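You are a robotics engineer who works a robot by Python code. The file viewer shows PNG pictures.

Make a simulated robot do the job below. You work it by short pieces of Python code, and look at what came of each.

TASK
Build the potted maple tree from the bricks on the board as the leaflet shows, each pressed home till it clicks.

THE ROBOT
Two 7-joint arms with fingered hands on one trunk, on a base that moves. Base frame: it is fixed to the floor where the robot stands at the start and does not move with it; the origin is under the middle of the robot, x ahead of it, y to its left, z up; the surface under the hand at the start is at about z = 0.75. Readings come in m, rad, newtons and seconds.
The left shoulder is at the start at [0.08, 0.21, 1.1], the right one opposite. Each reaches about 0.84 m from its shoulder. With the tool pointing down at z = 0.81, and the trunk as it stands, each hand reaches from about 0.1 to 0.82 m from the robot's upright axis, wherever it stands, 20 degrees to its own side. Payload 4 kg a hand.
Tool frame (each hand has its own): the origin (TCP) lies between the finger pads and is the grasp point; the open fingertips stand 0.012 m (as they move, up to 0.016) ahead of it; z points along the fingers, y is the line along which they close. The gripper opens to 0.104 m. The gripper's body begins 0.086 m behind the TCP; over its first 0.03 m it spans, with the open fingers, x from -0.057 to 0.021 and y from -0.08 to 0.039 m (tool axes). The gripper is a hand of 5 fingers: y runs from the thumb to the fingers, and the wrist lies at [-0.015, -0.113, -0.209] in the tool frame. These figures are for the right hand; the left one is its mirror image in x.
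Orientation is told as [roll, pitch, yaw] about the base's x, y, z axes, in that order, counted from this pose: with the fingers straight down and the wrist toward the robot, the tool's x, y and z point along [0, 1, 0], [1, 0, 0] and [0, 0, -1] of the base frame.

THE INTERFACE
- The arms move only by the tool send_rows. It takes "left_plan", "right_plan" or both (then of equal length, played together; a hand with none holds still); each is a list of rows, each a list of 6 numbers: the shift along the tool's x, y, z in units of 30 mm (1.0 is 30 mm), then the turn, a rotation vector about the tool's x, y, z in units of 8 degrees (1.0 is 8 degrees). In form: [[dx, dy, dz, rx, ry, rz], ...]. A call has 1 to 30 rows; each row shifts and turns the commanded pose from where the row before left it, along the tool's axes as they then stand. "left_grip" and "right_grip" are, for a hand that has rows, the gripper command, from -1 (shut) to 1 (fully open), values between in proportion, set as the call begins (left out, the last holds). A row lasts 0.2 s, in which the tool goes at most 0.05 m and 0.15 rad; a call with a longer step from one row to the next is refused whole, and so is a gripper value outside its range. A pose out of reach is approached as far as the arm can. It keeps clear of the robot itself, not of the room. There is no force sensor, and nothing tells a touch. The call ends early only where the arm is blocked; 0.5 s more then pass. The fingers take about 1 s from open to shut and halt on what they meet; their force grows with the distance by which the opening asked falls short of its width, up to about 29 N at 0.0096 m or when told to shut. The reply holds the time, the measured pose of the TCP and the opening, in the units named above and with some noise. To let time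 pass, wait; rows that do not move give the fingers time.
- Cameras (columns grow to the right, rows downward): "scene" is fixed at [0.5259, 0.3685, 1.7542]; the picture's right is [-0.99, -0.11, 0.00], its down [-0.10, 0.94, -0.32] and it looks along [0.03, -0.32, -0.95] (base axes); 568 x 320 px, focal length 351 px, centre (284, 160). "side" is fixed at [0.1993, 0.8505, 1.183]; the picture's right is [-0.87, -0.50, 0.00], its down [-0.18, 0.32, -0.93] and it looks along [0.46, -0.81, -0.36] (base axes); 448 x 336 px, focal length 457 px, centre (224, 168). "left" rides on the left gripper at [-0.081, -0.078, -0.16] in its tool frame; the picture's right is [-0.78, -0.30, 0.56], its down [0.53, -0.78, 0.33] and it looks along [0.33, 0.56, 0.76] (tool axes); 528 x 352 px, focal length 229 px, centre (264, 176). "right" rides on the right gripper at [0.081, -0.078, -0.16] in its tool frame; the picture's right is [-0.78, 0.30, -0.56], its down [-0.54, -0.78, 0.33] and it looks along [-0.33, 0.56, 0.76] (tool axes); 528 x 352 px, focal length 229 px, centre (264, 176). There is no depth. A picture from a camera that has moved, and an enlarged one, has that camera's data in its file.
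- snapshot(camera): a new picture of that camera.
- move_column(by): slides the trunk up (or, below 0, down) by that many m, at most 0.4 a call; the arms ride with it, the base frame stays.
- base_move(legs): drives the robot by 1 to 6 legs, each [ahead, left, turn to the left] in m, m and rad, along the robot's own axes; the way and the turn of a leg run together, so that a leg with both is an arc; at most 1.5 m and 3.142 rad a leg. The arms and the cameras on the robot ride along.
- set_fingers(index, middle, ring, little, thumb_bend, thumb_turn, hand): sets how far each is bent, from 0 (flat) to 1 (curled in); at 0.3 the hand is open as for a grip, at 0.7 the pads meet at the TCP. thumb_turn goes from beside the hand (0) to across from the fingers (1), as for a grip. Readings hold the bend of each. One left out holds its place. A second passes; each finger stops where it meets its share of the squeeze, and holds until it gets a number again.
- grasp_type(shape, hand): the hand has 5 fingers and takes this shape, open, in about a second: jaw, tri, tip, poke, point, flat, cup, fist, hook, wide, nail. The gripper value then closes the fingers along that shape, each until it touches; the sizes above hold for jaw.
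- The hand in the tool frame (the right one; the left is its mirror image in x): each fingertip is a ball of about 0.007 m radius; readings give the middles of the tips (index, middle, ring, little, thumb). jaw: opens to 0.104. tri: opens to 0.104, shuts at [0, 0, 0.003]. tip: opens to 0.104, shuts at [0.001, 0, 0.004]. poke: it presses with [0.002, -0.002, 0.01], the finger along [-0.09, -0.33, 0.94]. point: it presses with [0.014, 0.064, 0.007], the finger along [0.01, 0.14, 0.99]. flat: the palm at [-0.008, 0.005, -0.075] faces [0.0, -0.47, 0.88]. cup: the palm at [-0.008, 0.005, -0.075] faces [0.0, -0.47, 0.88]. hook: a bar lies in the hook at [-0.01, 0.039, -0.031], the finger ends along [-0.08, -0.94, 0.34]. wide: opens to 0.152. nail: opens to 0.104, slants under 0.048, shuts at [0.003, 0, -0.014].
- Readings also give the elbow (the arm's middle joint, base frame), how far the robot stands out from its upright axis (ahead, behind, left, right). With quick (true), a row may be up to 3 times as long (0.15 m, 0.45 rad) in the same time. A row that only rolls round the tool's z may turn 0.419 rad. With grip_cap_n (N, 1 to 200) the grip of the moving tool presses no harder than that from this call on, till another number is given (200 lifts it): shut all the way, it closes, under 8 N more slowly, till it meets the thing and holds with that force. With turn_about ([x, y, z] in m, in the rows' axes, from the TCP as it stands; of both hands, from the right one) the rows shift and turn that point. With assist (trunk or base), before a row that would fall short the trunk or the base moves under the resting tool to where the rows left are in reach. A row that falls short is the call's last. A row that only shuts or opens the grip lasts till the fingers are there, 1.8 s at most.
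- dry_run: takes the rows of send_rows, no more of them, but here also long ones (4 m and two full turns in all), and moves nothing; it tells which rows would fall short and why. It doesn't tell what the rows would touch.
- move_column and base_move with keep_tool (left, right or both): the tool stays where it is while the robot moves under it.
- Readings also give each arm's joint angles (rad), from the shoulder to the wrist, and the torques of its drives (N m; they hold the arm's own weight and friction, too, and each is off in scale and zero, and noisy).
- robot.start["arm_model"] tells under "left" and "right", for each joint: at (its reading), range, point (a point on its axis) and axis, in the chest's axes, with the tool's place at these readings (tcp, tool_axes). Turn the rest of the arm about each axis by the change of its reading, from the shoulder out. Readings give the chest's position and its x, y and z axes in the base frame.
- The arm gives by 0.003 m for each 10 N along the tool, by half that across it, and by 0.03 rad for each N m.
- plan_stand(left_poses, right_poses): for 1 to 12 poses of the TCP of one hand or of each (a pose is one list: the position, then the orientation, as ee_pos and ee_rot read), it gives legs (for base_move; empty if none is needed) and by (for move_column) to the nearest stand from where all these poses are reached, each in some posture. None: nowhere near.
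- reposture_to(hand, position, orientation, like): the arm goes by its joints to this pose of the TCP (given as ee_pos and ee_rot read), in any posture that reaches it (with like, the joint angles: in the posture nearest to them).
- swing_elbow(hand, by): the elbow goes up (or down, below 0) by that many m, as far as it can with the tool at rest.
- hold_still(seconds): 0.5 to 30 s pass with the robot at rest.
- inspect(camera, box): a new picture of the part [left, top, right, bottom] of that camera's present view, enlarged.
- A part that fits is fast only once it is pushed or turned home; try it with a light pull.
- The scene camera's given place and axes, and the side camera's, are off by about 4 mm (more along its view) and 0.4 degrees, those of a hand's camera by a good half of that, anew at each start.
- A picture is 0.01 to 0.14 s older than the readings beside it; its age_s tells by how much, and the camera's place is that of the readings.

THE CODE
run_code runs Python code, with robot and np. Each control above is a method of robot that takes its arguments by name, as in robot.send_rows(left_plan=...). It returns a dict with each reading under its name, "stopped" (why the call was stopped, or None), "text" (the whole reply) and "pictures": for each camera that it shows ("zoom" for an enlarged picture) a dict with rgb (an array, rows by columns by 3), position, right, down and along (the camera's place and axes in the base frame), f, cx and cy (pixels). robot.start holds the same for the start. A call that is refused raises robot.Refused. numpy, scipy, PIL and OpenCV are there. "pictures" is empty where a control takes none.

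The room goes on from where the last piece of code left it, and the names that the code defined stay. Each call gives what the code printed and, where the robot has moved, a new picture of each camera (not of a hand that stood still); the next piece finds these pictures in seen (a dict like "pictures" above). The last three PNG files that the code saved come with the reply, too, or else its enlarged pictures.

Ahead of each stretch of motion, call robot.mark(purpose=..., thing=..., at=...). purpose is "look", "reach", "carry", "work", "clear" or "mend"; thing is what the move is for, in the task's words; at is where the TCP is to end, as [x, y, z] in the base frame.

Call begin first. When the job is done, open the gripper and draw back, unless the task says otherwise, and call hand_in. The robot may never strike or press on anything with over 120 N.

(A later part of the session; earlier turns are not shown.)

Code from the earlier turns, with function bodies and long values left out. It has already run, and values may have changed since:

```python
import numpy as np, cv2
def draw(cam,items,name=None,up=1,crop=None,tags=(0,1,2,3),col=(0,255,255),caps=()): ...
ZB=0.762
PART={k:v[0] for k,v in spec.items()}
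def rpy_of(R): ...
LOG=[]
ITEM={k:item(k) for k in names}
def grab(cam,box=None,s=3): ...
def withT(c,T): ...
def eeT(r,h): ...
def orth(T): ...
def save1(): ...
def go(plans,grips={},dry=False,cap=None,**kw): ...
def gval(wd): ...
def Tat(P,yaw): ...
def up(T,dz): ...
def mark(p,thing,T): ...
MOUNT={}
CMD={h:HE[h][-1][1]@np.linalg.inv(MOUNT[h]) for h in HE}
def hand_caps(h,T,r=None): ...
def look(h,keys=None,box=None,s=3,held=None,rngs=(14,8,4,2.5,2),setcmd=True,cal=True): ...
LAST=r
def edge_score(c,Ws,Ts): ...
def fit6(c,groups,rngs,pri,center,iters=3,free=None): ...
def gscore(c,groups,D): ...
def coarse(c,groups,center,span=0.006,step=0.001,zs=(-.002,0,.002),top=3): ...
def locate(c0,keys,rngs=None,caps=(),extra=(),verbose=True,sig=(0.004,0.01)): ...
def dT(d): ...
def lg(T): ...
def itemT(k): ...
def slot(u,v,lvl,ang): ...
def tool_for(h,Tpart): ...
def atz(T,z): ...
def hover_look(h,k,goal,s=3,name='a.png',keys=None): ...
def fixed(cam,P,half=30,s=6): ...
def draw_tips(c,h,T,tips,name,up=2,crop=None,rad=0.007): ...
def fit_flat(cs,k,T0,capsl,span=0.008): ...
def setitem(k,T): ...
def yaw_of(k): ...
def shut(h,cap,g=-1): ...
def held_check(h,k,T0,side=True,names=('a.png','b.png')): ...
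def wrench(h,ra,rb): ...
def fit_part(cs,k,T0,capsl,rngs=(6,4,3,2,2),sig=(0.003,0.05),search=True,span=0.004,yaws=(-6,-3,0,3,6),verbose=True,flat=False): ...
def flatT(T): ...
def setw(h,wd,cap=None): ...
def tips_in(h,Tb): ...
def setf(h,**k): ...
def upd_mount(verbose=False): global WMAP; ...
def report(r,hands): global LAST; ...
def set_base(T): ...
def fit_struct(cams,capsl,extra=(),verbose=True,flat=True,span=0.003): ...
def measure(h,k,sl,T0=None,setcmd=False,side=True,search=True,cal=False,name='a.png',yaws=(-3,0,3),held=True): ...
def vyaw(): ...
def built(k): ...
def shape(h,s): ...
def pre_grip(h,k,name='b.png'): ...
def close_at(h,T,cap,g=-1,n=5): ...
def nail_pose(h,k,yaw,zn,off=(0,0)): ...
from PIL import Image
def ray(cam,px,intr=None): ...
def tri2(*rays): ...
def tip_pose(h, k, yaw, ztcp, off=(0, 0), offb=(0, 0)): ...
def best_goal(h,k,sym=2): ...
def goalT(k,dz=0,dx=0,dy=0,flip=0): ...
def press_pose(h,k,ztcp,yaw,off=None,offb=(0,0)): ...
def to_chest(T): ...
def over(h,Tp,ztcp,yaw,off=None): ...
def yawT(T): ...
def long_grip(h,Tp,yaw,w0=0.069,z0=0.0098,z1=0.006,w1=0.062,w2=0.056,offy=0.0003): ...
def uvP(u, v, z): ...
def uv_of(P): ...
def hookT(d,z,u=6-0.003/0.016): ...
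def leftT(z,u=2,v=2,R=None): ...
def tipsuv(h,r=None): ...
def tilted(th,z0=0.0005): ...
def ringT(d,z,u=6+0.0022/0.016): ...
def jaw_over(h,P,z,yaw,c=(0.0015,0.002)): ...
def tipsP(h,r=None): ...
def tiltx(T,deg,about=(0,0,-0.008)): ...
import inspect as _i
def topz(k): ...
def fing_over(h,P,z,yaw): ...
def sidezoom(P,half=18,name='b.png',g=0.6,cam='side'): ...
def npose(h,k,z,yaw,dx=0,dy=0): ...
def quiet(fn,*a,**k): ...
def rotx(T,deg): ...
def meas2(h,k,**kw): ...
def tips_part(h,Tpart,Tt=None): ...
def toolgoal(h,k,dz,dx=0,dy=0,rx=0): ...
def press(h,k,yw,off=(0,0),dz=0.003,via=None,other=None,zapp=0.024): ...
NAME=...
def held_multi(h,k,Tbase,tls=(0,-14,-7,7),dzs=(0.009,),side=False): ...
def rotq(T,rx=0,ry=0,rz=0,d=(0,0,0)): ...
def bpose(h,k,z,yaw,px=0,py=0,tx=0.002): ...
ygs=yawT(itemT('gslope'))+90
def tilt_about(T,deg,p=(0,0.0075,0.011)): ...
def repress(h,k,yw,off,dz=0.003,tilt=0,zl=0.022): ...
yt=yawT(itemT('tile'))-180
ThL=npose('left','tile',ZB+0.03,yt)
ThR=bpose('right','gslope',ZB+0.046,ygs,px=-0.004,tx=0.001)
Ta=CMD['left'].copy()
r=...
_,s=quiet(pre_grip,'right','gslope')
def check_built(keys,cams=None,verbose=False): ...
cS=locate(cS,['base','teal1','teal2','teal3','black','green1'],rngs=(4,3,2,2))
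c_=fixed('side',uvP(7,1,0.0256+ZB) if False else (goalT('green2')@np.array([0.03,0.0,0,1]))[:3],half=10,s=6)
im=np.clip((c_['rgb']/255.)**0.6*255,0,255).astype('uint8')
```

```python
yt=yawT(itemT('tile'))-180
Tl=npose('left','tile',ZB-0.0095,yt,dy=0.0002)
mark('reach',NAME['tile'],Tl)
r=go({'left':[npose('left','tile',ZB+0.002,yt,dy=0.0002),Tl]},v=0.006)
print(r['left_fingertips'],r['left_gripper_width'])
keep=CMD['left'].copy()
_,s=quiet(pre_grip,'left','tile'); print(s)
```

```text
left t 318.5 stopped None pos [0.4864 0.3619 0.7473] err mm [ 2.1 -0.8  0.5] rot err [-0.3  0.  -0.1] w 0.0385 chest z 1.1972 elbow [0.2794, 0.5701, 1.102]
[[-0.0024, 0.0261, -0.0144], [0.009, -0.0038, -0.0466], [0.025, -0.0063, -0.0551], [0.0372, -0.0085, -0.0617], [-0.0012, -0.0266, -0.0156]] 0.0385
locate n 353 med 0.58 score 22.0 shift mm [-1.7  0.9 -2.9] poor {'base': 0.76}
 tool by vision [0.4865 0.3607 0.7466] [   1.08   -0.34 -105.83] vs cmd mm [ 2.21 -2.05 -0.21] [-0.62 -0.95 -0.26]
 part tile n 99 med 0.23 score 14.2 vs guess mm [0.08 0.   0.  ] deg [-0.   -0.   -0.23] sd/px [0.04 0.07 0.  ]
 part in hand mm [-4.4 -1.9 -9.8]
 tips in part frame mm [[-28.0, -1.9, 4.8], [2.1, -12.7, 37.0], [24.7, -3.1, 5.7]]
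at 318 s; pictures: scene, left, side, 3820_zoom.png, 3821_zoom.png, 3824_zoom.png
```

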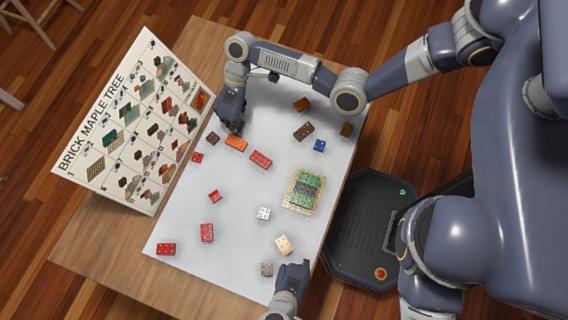

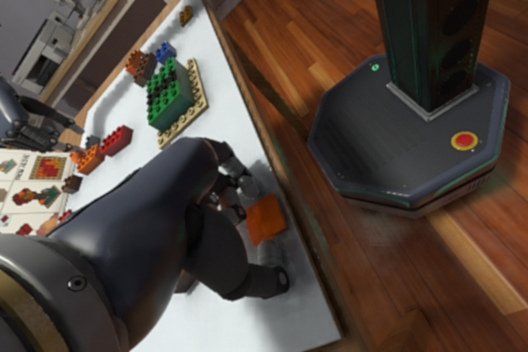

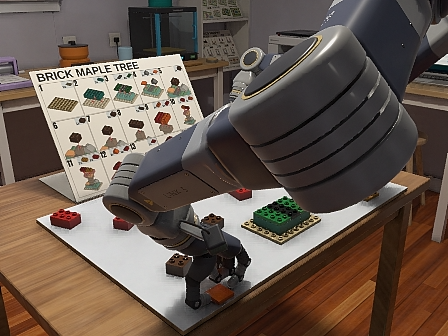

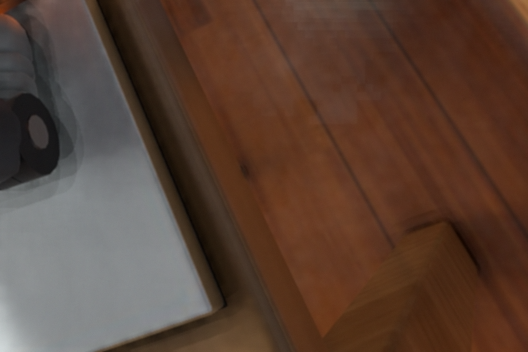

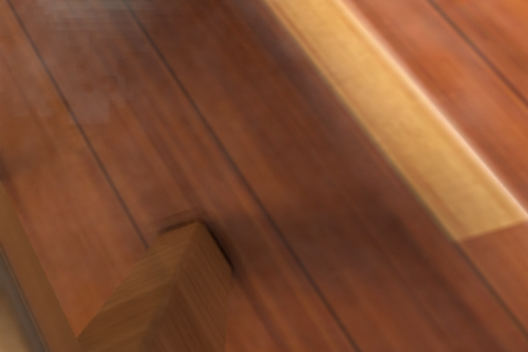

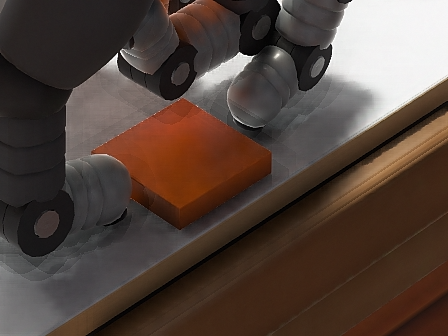

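```python
Tl=CMD['left'].copy(); Tl[:3,3]+=-Tl[:3,0]*0.002-Tl[:3,1]*0.0008
r=go({'left':[Tl]},n=2)
r=setw('left',0.0268,8)
Tn=up(CMD['left'],0.013)
mark('carry',NAME['tile'],Tn)
r=go({'left':[Tn]},v=0.006)
print(r['left_fingertips'],r['left_gripper_width'])
T_=held_check('left','tile',up(itemT('tile'),0.010),side=True)
```

```text
left t 319.3 stopped None pos [0.4839 0.3628 0.748 ] err mm [-0.9  0.8  1.5] rot err [0.3 1.  0.3] w 0.0385 chest z 1.1971 elbow [0.2811, 0.5723, 1.1038]
left t 320.0 stopped None pos [0.4841 0.3629 0.748 ] err mm [-0.7  0.9  1.5] rot err [0.2 1.3 0.2] w 0.0309 chest z 1.1971 elbow [0.2811, 0.5723, 1.1038]
[[-0.0021, 0.0218, -0.0138], [0.0094, -0.003, -0.046], [-0.0021, -0.0236, -0.0148]] [0.71, 0.93, 0.95, 0.96, 0.5, 1.0] [0.67, 8.99, 0.77, 2.29, -0.02, -0.38, 0.06]
left t 321.3 stopped None pos [0.4836 0.3632 0.7601] err mm [-1.2  1.2  0.6] rot err [0.2 1.3 0.2] w 0.0259 chest z 1.1971 elbow [0.2756, 0.5729, 1.1112]
[[-0.0022, 0.0193, -0.0142], [0.0082, -0.0042, -0.048], [0.024, -0.0068, -0.0557], [0.0366, -0.0076, -0.0633], [-0.0018, -0.0205, -0.0147]] 0.0259
locate n 445 med 0.47 score 19.7 shift mm [ 0.7 -1.1 -4.9] poor {'teal3': 1.09}
 tool by vision [0.4848 0.3592 0.7554] [   1.1    -0.59 -105.92] vs cmd mm [ 0.01 -2.83 -4.12] [-0.24  0.06 -0.09]
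 part tile n 104 med 0.33 score 17.9 vs guess mm [ 3.15  3.84 -4.79] deg [1.31 1.28 1.9 ] sd/px [0.1  0.16 0.18]
 in hand mm [-1.31 -8.39 -6.2 ]  part z-ZB 5.21 tilt [ 1.3  -1.29]
at 321 s; pictures: scene, left, side, a.png, b.png
```

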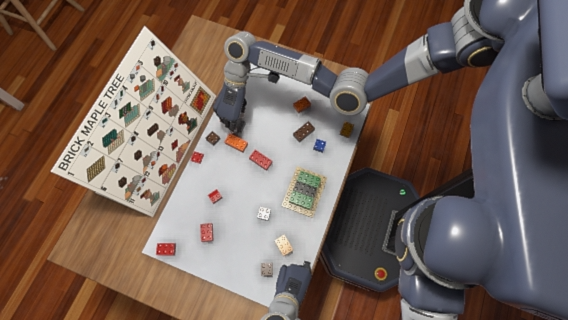

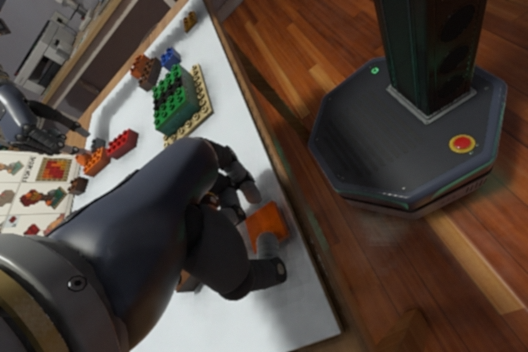

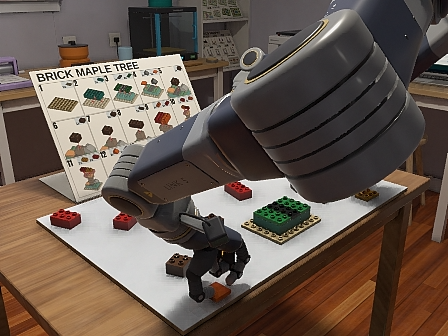

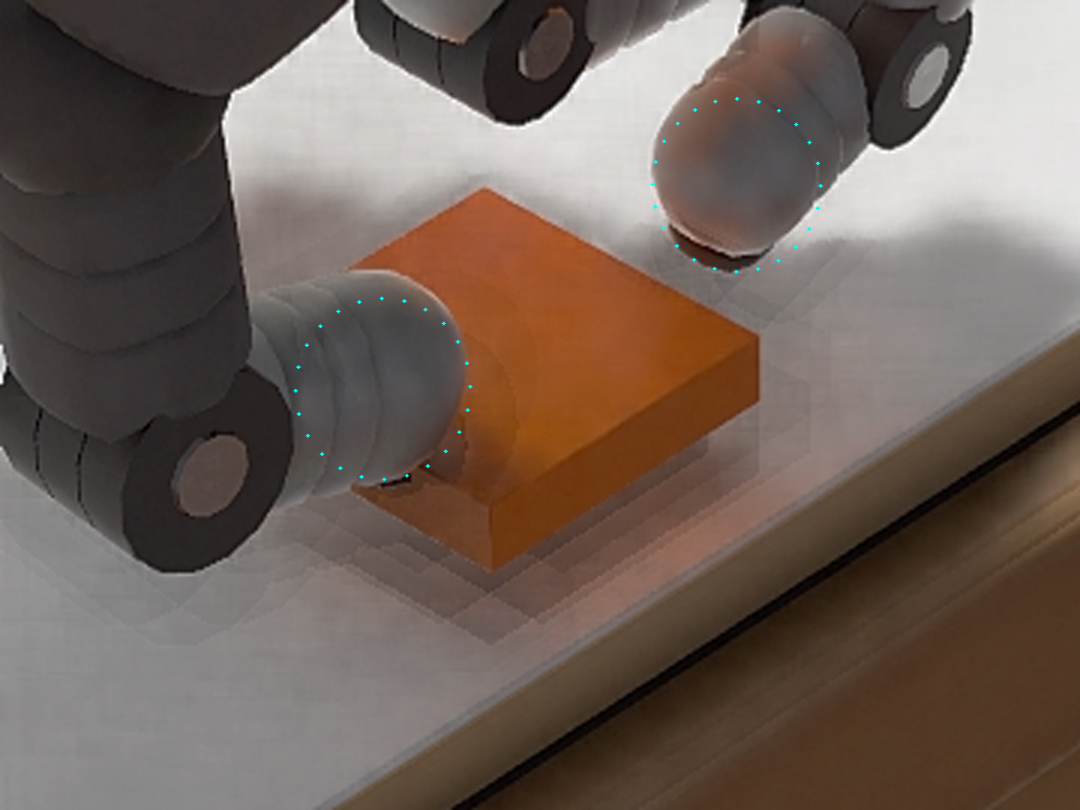

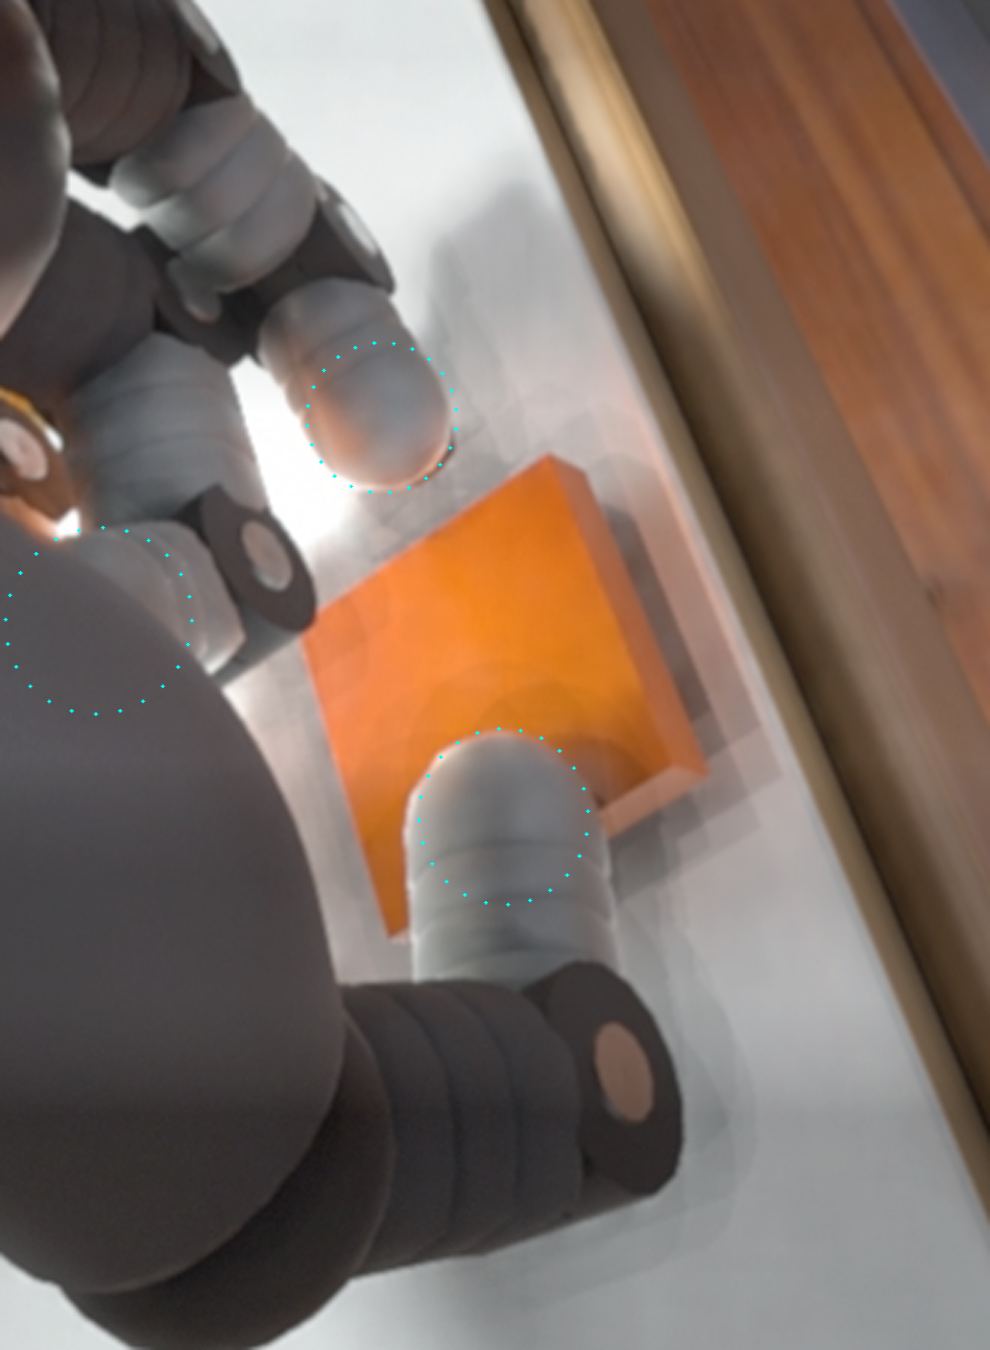

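```python
def refit_side(k,T0=None,span=0.008,yaws=(-10,-5,0,5,10),cam='side',caps=None):
    T0=itemT(k) if T0 is None else T0
    cs=[fixed(cam,T0[:3,3],half=30,s=6)]
    it=ITEM.pop(k,None)
    try: T_=fit_part(cs,k,T0,[caps or []],flat=True,span=span,yaws=yaws)
    finally:
        if it is not None: ITEM[k]=it
    if isinstance(T_,tuple): T_=T_[0]
    setitem(k,T_); draw(cs[0],[ITEM[k]],name='a.png',up=3)
    return T_
Told=itemT('tile').copy()
T_=refit_side('tile')
print(T_[:3,3]-Told[:3,3],yawT(T_))
cf=look('left',keys=[k for k in ITEM],setcmd=False,cal=False)
print(LAST['left_ee_pos'],LAST['left_ee_rot'])
```

```text
part tile n 85 med 0.54 score 14.8 vs guess mm [ 6.82 -2.46 -0.  ] deg [0.   0.   1.71] sd/px [0.06 0.07 0.  ]
[ 0.0068 -0.0025 -0.    ] 75.91515930121138
locate n 458 med 0.58 score 19.5 shift mm [  4.7  -5.8 -11.4] poor {'base': 0.72, 'yplate': 0.76, 'teal1': 0.76, 'teal3': 1.27}
 tool by vision [0.4881 0.3523 0.75  ] [   1.36   -1.08 -106.53] vs cmd mm [ 3.32 -9.64 -9.49] [-0.79 -0.06 -0.69]
[0.4808, 0.3642, 0.7636] [-0.003, -0.009, -1.843]
at 321 s; pictures: a.png
```

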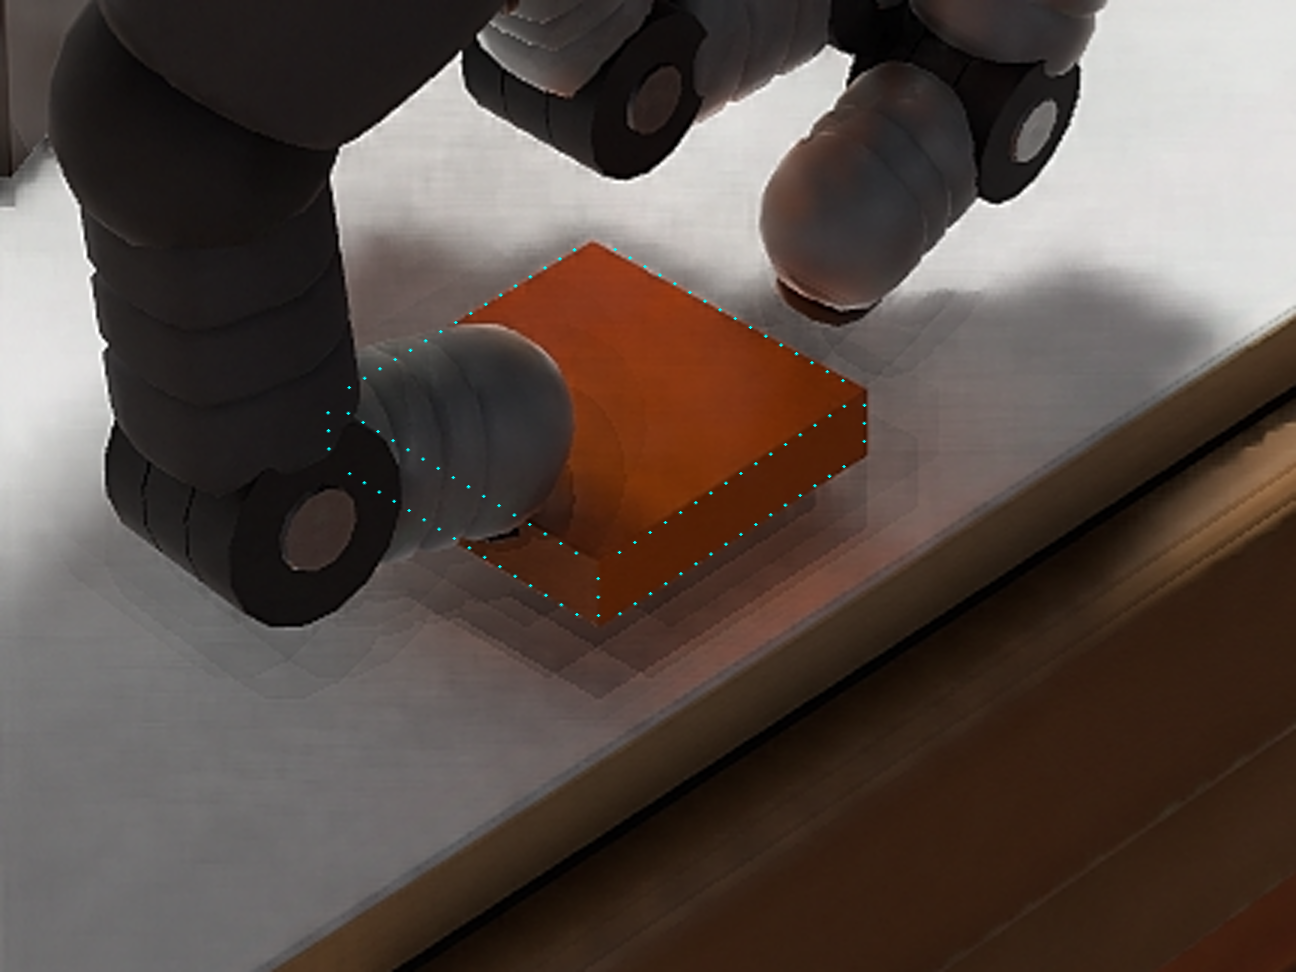

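```python
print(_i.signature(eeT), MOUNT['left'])
setitem('tile',Told)
keysL=[k for k in ITEM if k!='tile']
cf=look('left',keys=keysL,setcmd=False,cal=False)
Tee=eeT(LAST,'left') if eeT.__code__.co_varnames[0]!='h' else eeT('left',LAST)
print(Tee)
```

```text
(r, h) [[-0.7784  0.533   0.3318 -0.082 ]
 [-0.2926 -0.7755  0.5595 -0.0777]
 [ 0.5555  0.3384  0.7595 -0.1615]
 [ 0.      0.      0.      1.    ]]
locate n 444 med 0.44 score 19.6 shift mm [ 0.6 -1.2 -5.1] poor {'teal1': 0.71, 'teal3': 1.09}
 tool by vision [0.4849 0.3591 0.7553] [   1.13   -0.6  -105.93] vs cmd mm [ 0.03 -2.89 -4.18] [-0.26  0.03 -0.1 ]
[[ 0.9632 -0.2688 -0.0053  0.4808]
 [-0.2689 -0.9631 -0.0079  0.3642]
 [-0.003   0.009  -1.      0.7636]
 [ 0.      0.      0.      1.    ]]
at 321 s; pictures: 3872_zoom.png, 3873_zoom.png, 3874_zoom.png
```

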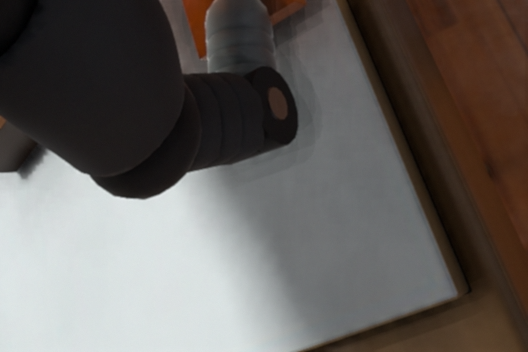

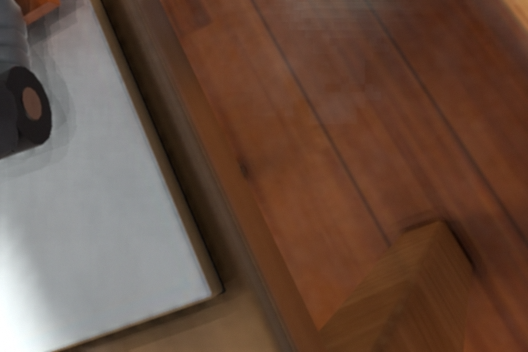

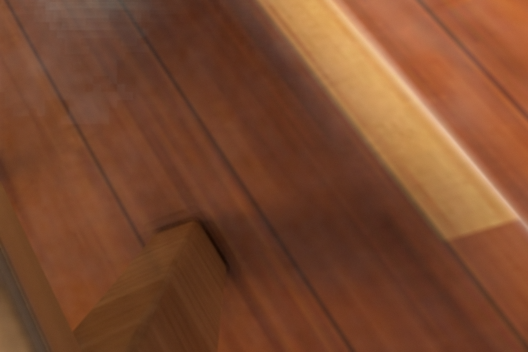

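```python
Tt=Tee.copy(); Tt[:3,3]-=np.array([-0.0028,0.001,0.0035])
cL=withT(grab('left',[220,160,320,270],6),Tt@MOUNT['left'])
cS=fixed('side',Told[:3,3],half=30,s=6)
caps=hand_caps('left',Tt)
it=ITEM.pop('tile')
T0_=up(Told,0.007); T0_[:3,3]+=[0.002,0.005,0]
T_=fit_part([cL,cS],'tile',T0_,[caps,caps],span=0.004)
ITEM['tile']=it
print(type(T_))
if isinstance(T_,tuple): T_=T_[0]
print(T_[:3,3]-Told[:3,3], np.degrees(rpy_of(T_[:3,:3])) , np.round(tips_part('left',T_,Tt),1)[[0,4]])
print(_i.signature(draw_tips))
item_=(PART['tile'],T_[:3,:3],T_[:3,3])
draw(cL,[item_],name='b.png',up=2,caps=caps); draw(cS,[item_],name='a.png',up=3,caps=caps)
```

```text
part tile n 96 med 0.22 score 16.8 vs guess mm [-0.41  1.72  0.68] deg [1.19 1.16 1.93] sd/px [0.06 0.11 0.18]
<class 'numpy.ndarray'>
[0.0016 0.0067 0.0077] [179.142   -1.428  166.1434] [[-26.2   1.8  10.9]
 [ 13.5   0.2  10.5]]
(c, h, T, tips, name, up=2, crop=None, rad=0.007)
at 321 s; pictures: b.png, a.png
```

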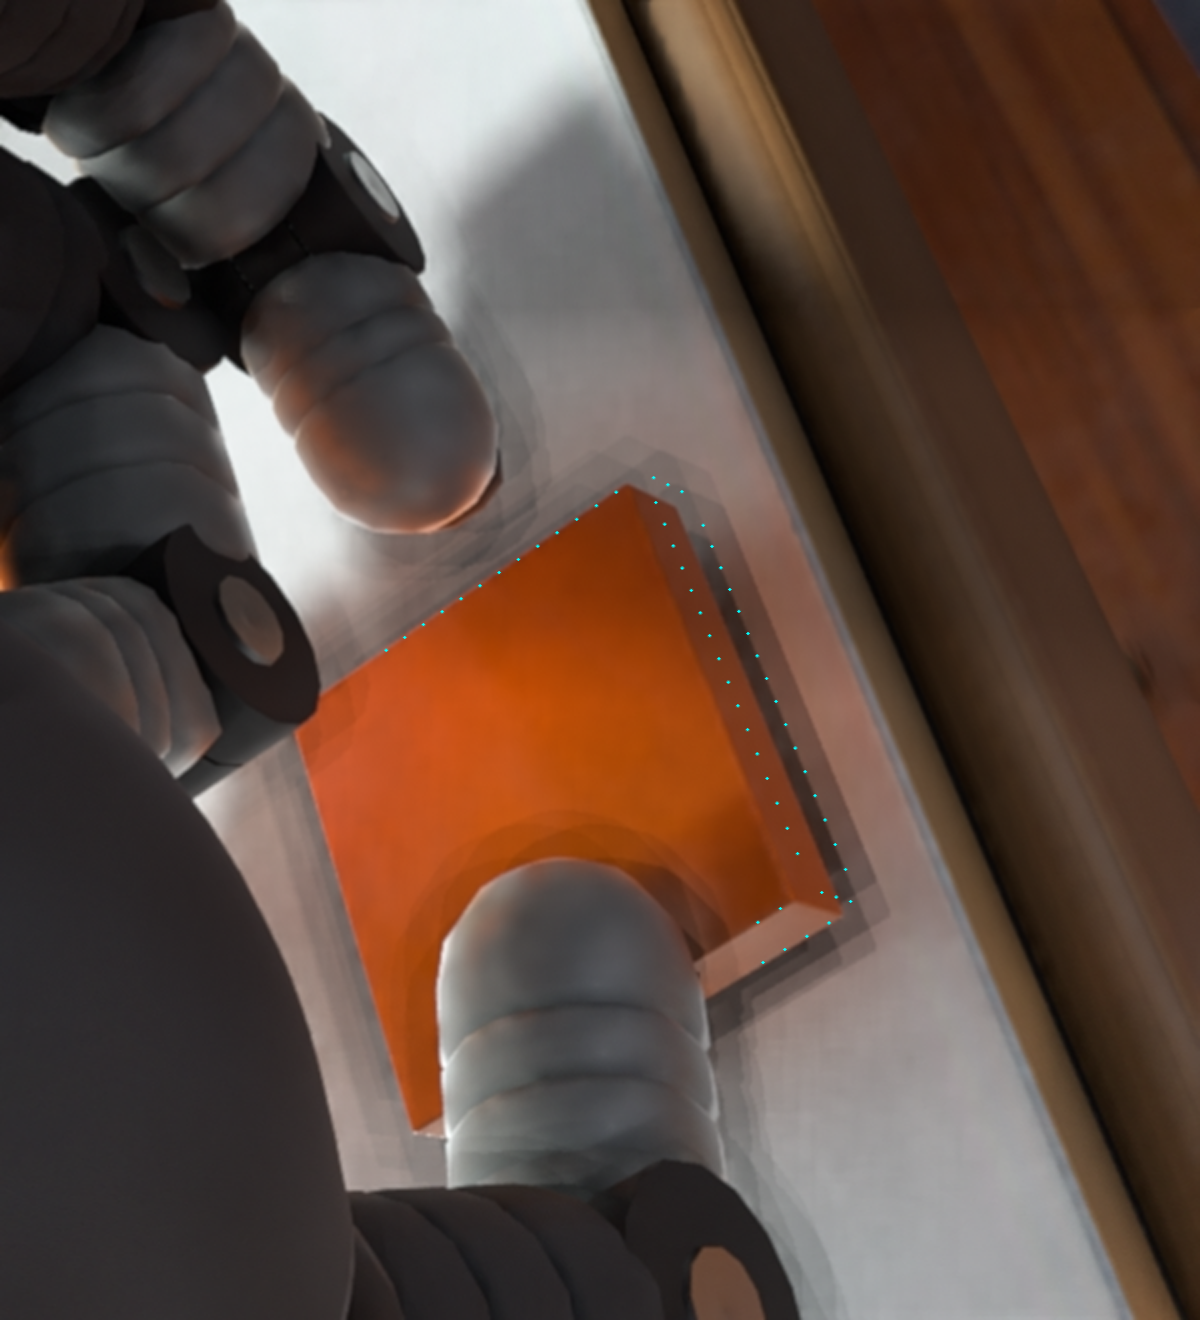

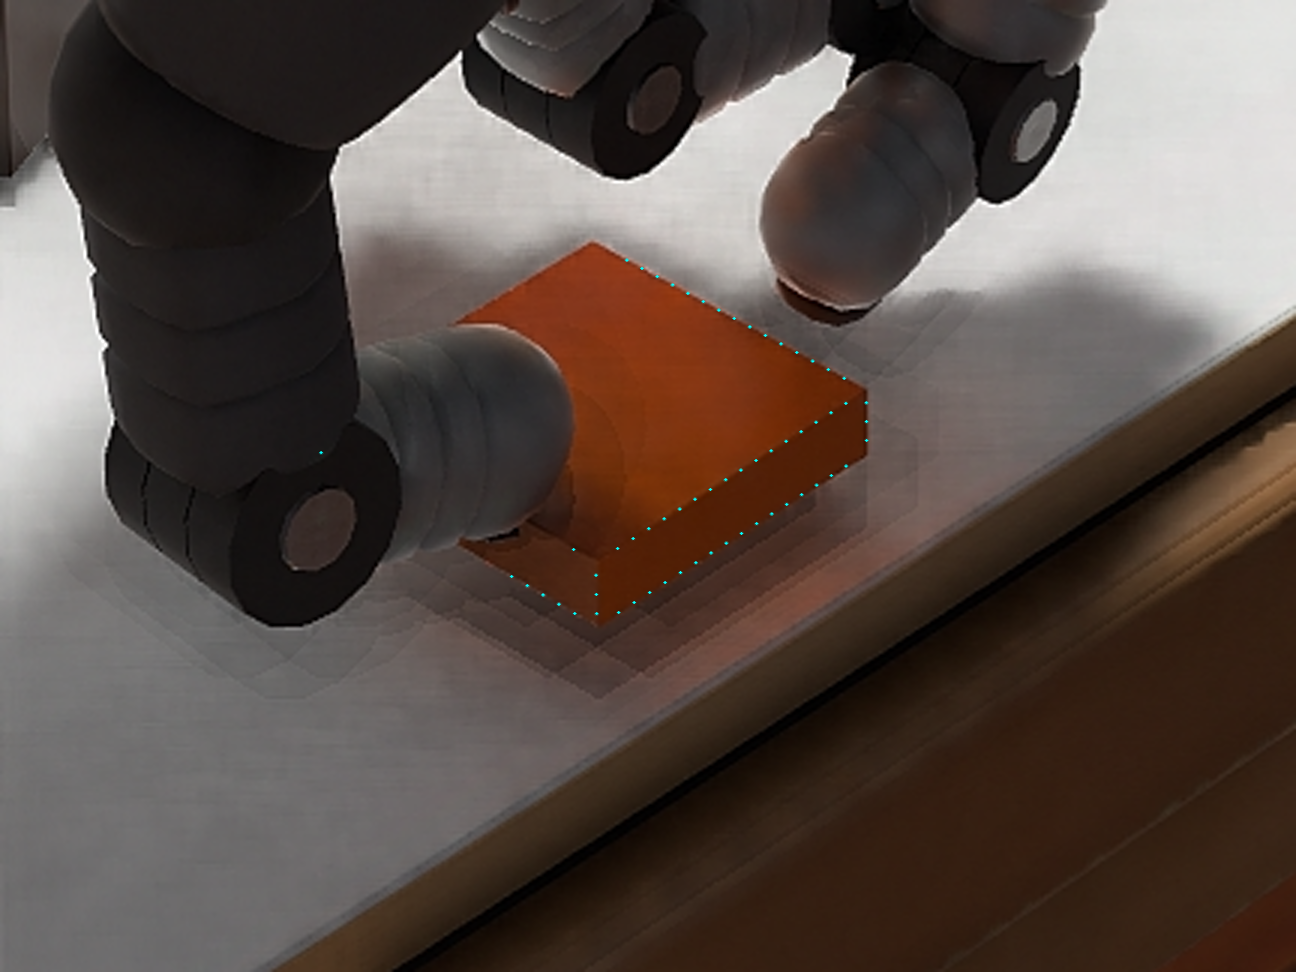

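```python
Tstuck=T_.copy()
CMD['left']=orth(Tt.copy()) if orth(Tt.copy()) is not None and np.shape(orth(Tt.copy()))==(4,4) else Tt.copy()
mark('mend',NAME['tile'],CMD['left'])
r=setf('left',index=0.88)
def tile_fit(T0_,flat=False,span=0.004,yaws=(-6,-3,0,3,6)):
    rr=LOG[-1]
    Tt=eeT(rr,'left'); Tt[:3,3]-=np.array([-0.0028,0.001,0.0035])
    cL=withT(grab('left',[210,150,330,280],6),Tt@MOUNT['left'])
    cS=fixed('side',T0_[:3,3],half=30,s=6)
    caps=hand_caps('left',Tt,rr)
    it=ITEM.pop('tile',None)
    try: T_=fit_part([cL,cS],'tile',T0_,[caps,caps],span=span,flat=flat,yaws=yaws)
    finally:
        if it is not None: ITEM['tile']=it
    item_=(PART['tile'],T_[:3,:3],T_[:3,3])
    draw(cL,[item_],name='b.png',up=1,caps=caps); draw(cS,[item_],name='a.png',up=3,caps=caps)
    tp=np.array(rr['left_fingertips']); W_=(Tt[:3,:3]@tp.T).T+Tt[:3,3]
    print('tile',np.round(T_[:3,3],4),'z-ZB',round((T_[2,3]-ZB)*1000,1),'n',np.round(T_[:3,2],2),'tips',np.round(((W_-T_[:3,3])@T_[:3,:3])*1000,1)[[0,1,4]].tolist())
    return T_,Tt
T_,Tt=tile_fit(Tstuck)
```

```text
left t 322.6 stopped None pos [0.4835 0.3631 0.76  ] err mm [-0.1 -0.1 -0.1] rot err [ 0.1 -0.1 -0.1] w 0.0149 chest z 1.1971 elbow [0.2756, 0.5729, 1.1112]
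[[-0.006, 0.0081, -0.0183], [0.0089, -0.0043, -0.0466], [-0.0018, -0.0205, -0.0147]] [0.76, 0.93, 0.95, 0.96, 0.5, 1.0] [0.46, 9.08, 2.06, 3.84, 0.63, -0.3, 0.05]
 part tile n 85 med 0.27 score 15.1 vs guess mm [-2.23  3.55  1.93] deg [1.6  2.94 0.3 ] sd/px [0.07 0.12 0.17]
tile [0.482  0.3741 0.7659] z-ZB 9.6 n [ 0.07 -0.05  1.  ] tips [[-17.7, 3.2, 12.8], [-4.8, -9.9, 41.8], [10.6, -2.3, 8.6]]
at 323 s; pictures: scene, left, side, b.png, a.png
```

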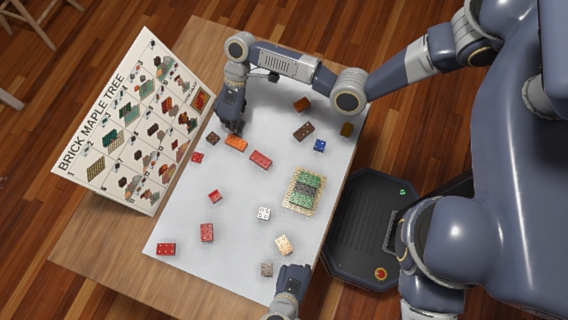

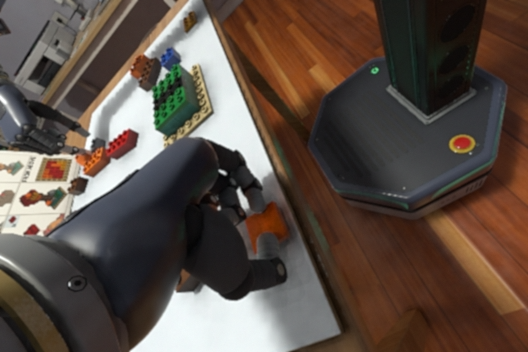

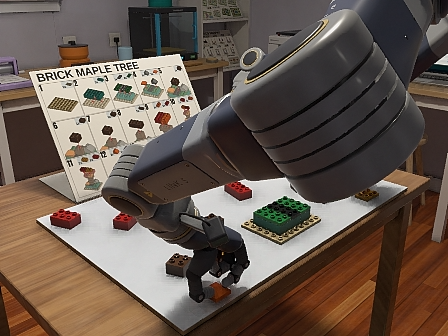

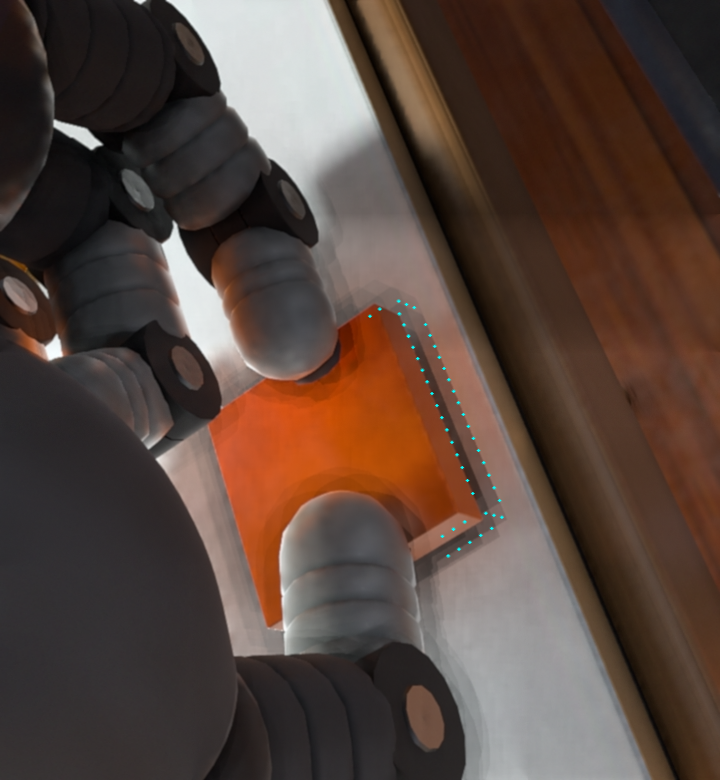

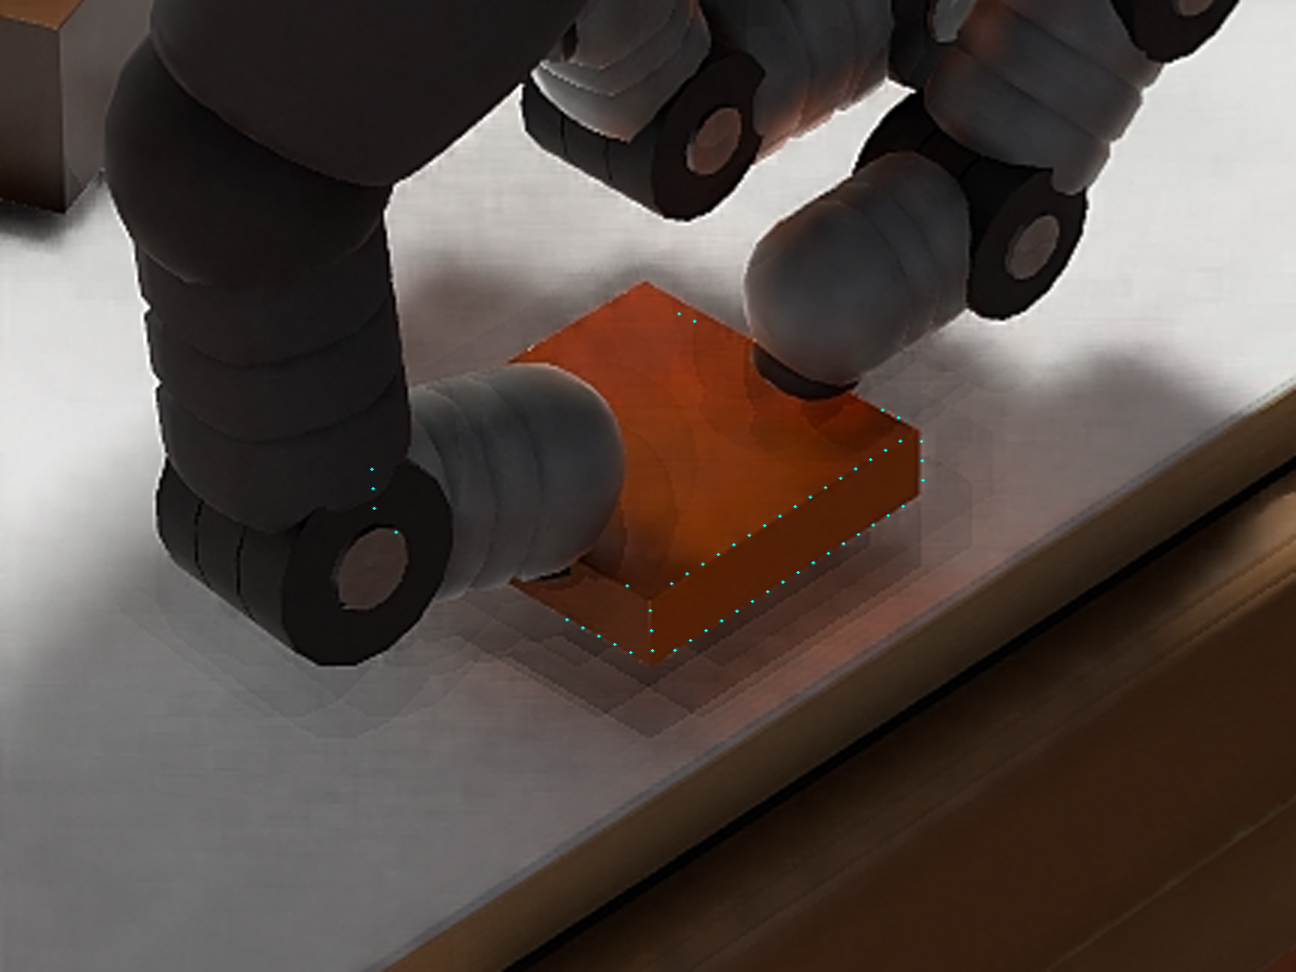

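```python
r=setf('left',index=0.86)
T_,Tt=tile_fit(Tstuck,span=0.001,yaws=(0,))
```

```text
left t 323.9 stopped None pos [0.4835 0.3632 0.76  ] err mm [-0.1  0.  -0.1] rot err [ 0.1 -0.1 -0.1] w 0.0062 chest z 1.1971 elbow [0.2756, 0.5729, 1.1112]
[[-0.0059, -0.0008, -0.0186], [0.0089, -0.0043, -0.0466], [-0.0018, -0.0205, -0.0147]] [0.79, 0.93, 0.95, 0.96, 0.5, 1.0] [0.53, 9.14, 2.02, 3.82, 0.61, -0.3, 0.07]
 part tile n 74 med 0.19 score 13.8 vs guess mm [ 0.03  0.25 -0.22] deg [-0.02 -0.21 -0.31] sd/px [0.11 0.13 0.32]
tile [0.4842 0.3708 0.7637] z-ZB 7.5 n [ 0.02 -0.02  1.  ] tips [[-6.2, 5.0, 14.9], [-2.5, -9.3, 43.1], [13.3, 0.3, 10.6]]
at 324 s; pictures: scene, left, side, b.png, a.png
```

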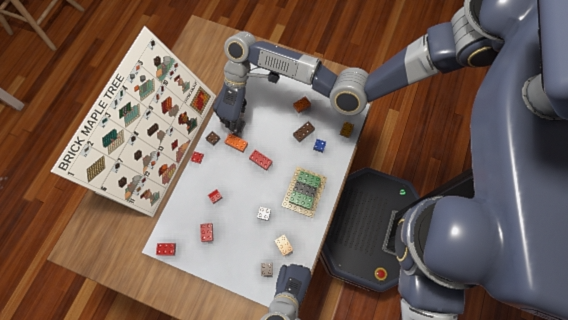

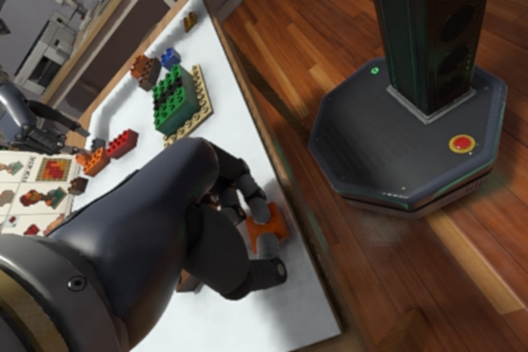

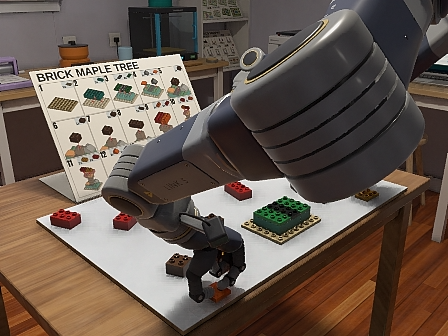

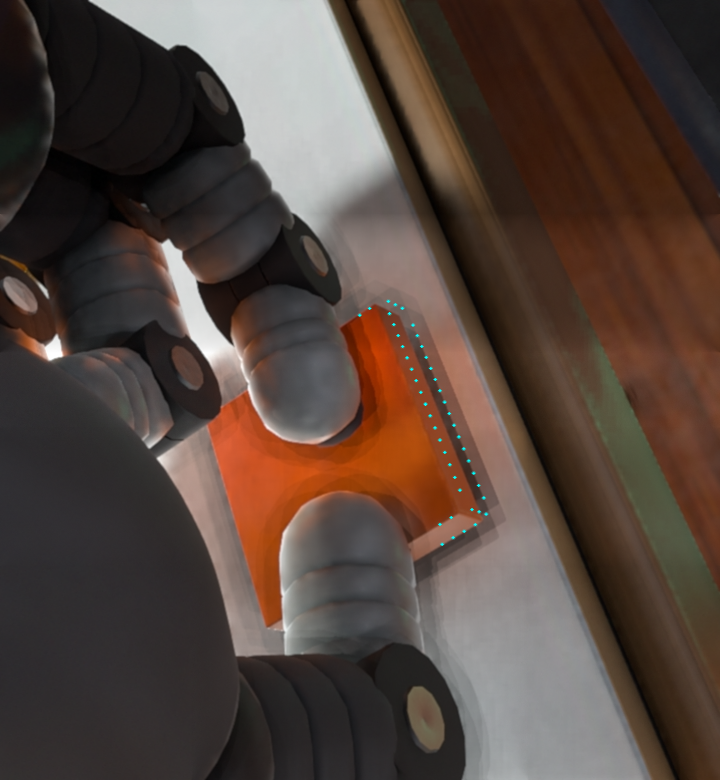

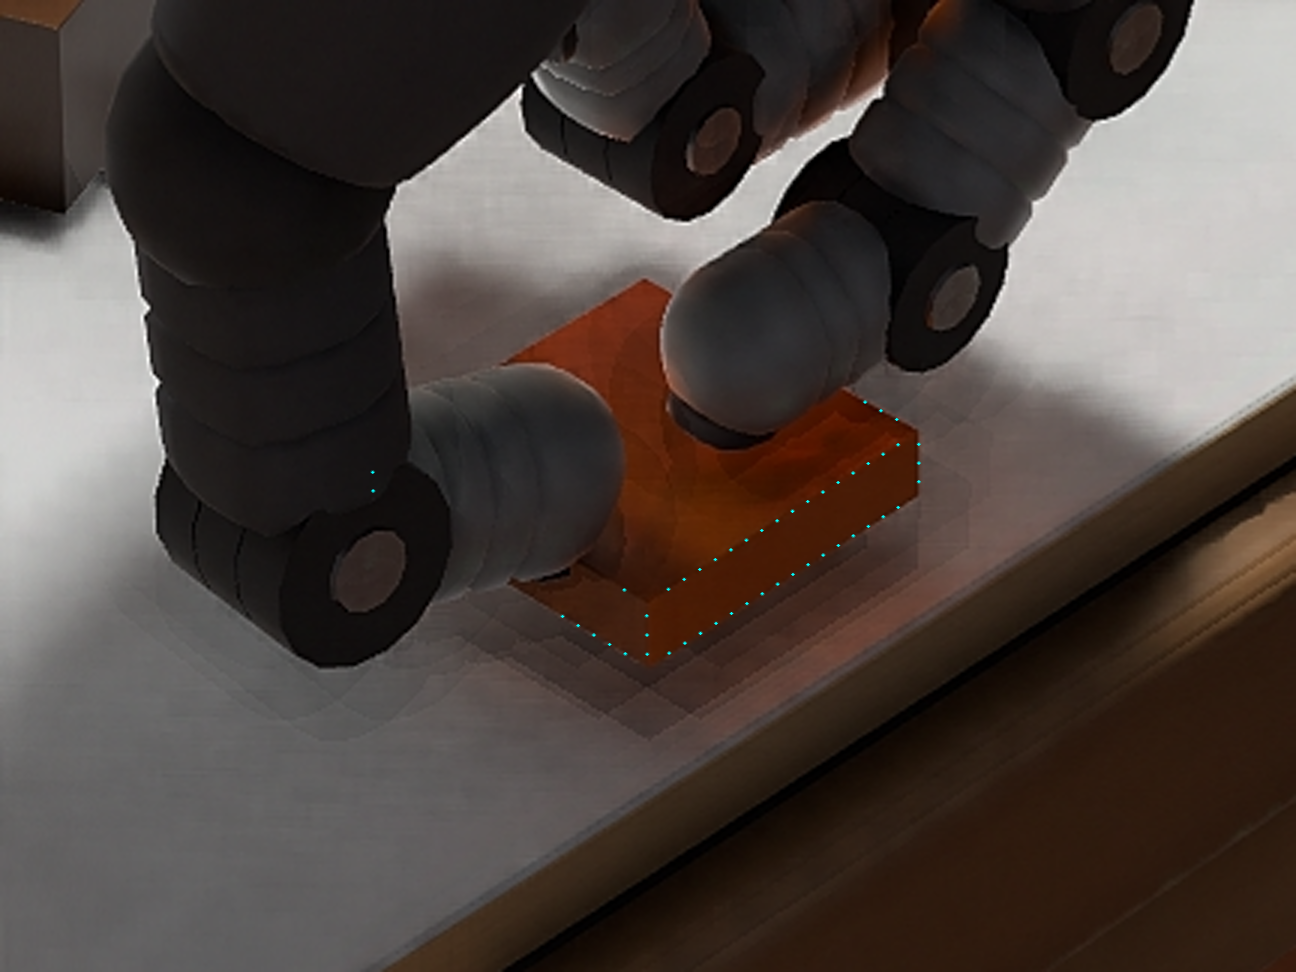

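```python
r=setf('left',index=0.745)
sidezoom(Tstuck[:3,3],half=22,name='c.png',g=0.8)
```

```text
left t 325.2 stopped None pos [0.4835 0.3632 0.76  ] err mm [-0.1  0.  -0.1] rot err [ 0.1 -0.1 -0.1] w 0.0002 chest z 1.1971 elbow [0.2756, 0.5729, 1.1112]
[[-0.0055, -0.0088, -0.0178], [0.0089, -0.0043, -0.0466], [-0.0014, -0.022, -0.0148]] [0.81, 0.93, 0.95, 0.96, 0.5, 1.0] [0.62, 8.87, 1.91, 4.0, 0.63, -0.29, 0.09]
at 325 s; pictures: scene, left, side, c.png
```

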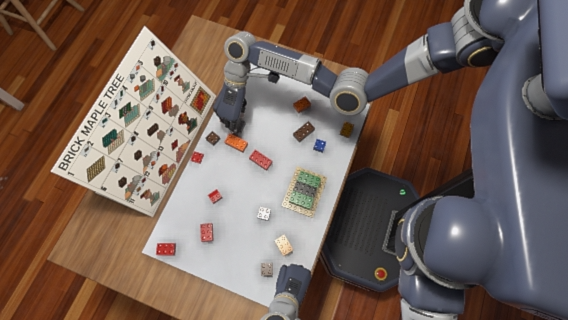

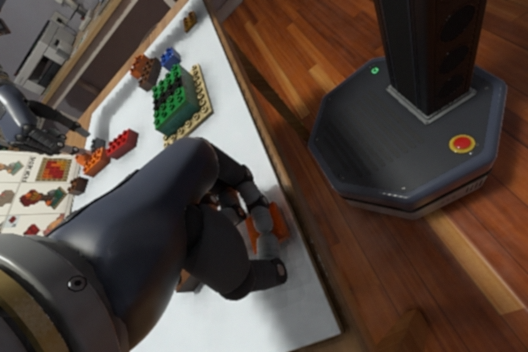

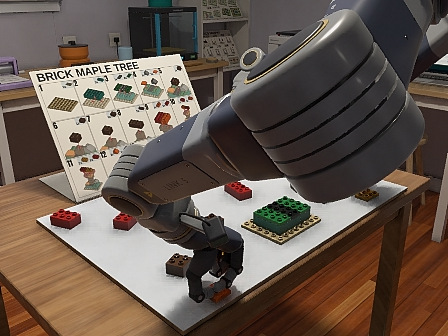

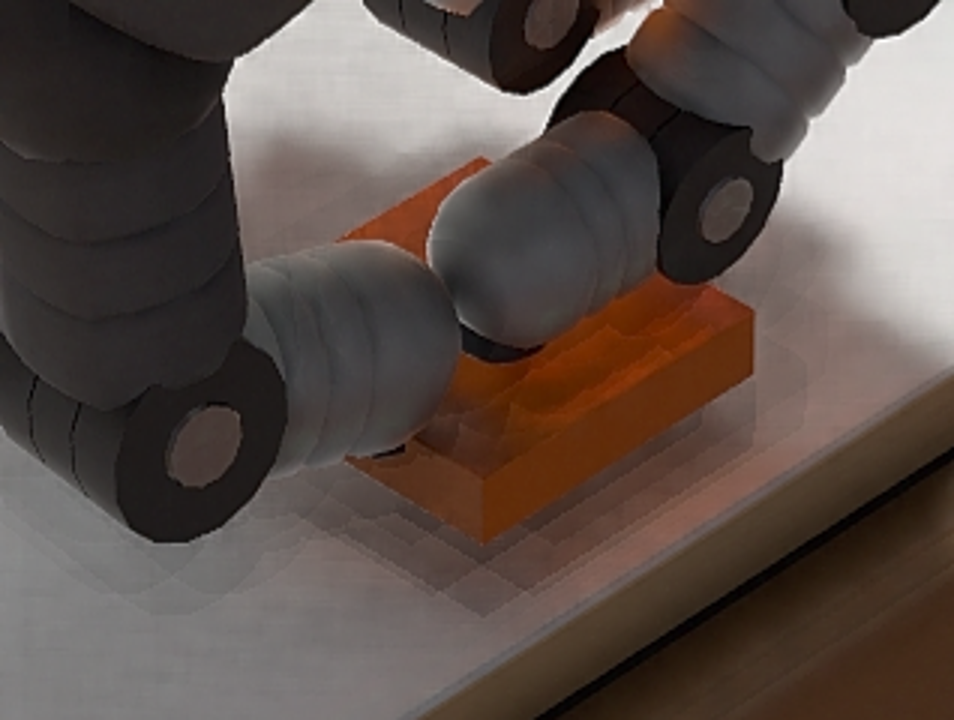

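```python
Tl=up(CMD['left'],-0.008)
ra=LOG[-1]
r=go({'left':[Tl]},v=0.004)
print(wrench('left',ra,r)[0],r['left_fingertips'])
r=setf('left',index=0.68)
print(wrench('left',ra,r)[0])
sidezoom(Tstuck[:3,3],half=22,name='c.png',g=0.8)
```

```text
left t 326.5 stopped None pos [0.4842 0.3642 0.7531] err mm [0.6 1.  1. ] rot err [ 0.2 -0.2  0.1] w 0.0002 chest z 1.1972 elbow [0.2789, 0.5713, 1.1102]
[-1.2623  1.1497 -3.7923] [[-0.005, -0.0109, -0.0145], [0.0089, -0.0043, -0.0466], [0.0248, -0.0068, -0.0548], [0.0369, -0.0079, -0.0621], [-0.0003, -0.0226, -0.0156]]
left t 327.5 stopped None pos [0.4832 0.3642 0.7533] err mm [-0.4  1.   1.2] rot err [ 0.1 -0.3  0. ] w 0.0 chest z 1.1976 elbow [0.2789, 0.5713, 1.1102]
[[-0.0046, -0.007, -0.0122], [0.0089, -0.0043, -0.0466], [-0.0018, -0.022, -0.0144]] [0.78, 0.93, 0.95, 0.96, 0.5, 1.0] [0.76, 9.52, 1.63, 1.64, -0.15, 0.09, 0.0]
[-0.2782  2.6131 -4.4994]
at 328 s; pictures: scene, left, side, c.png
```

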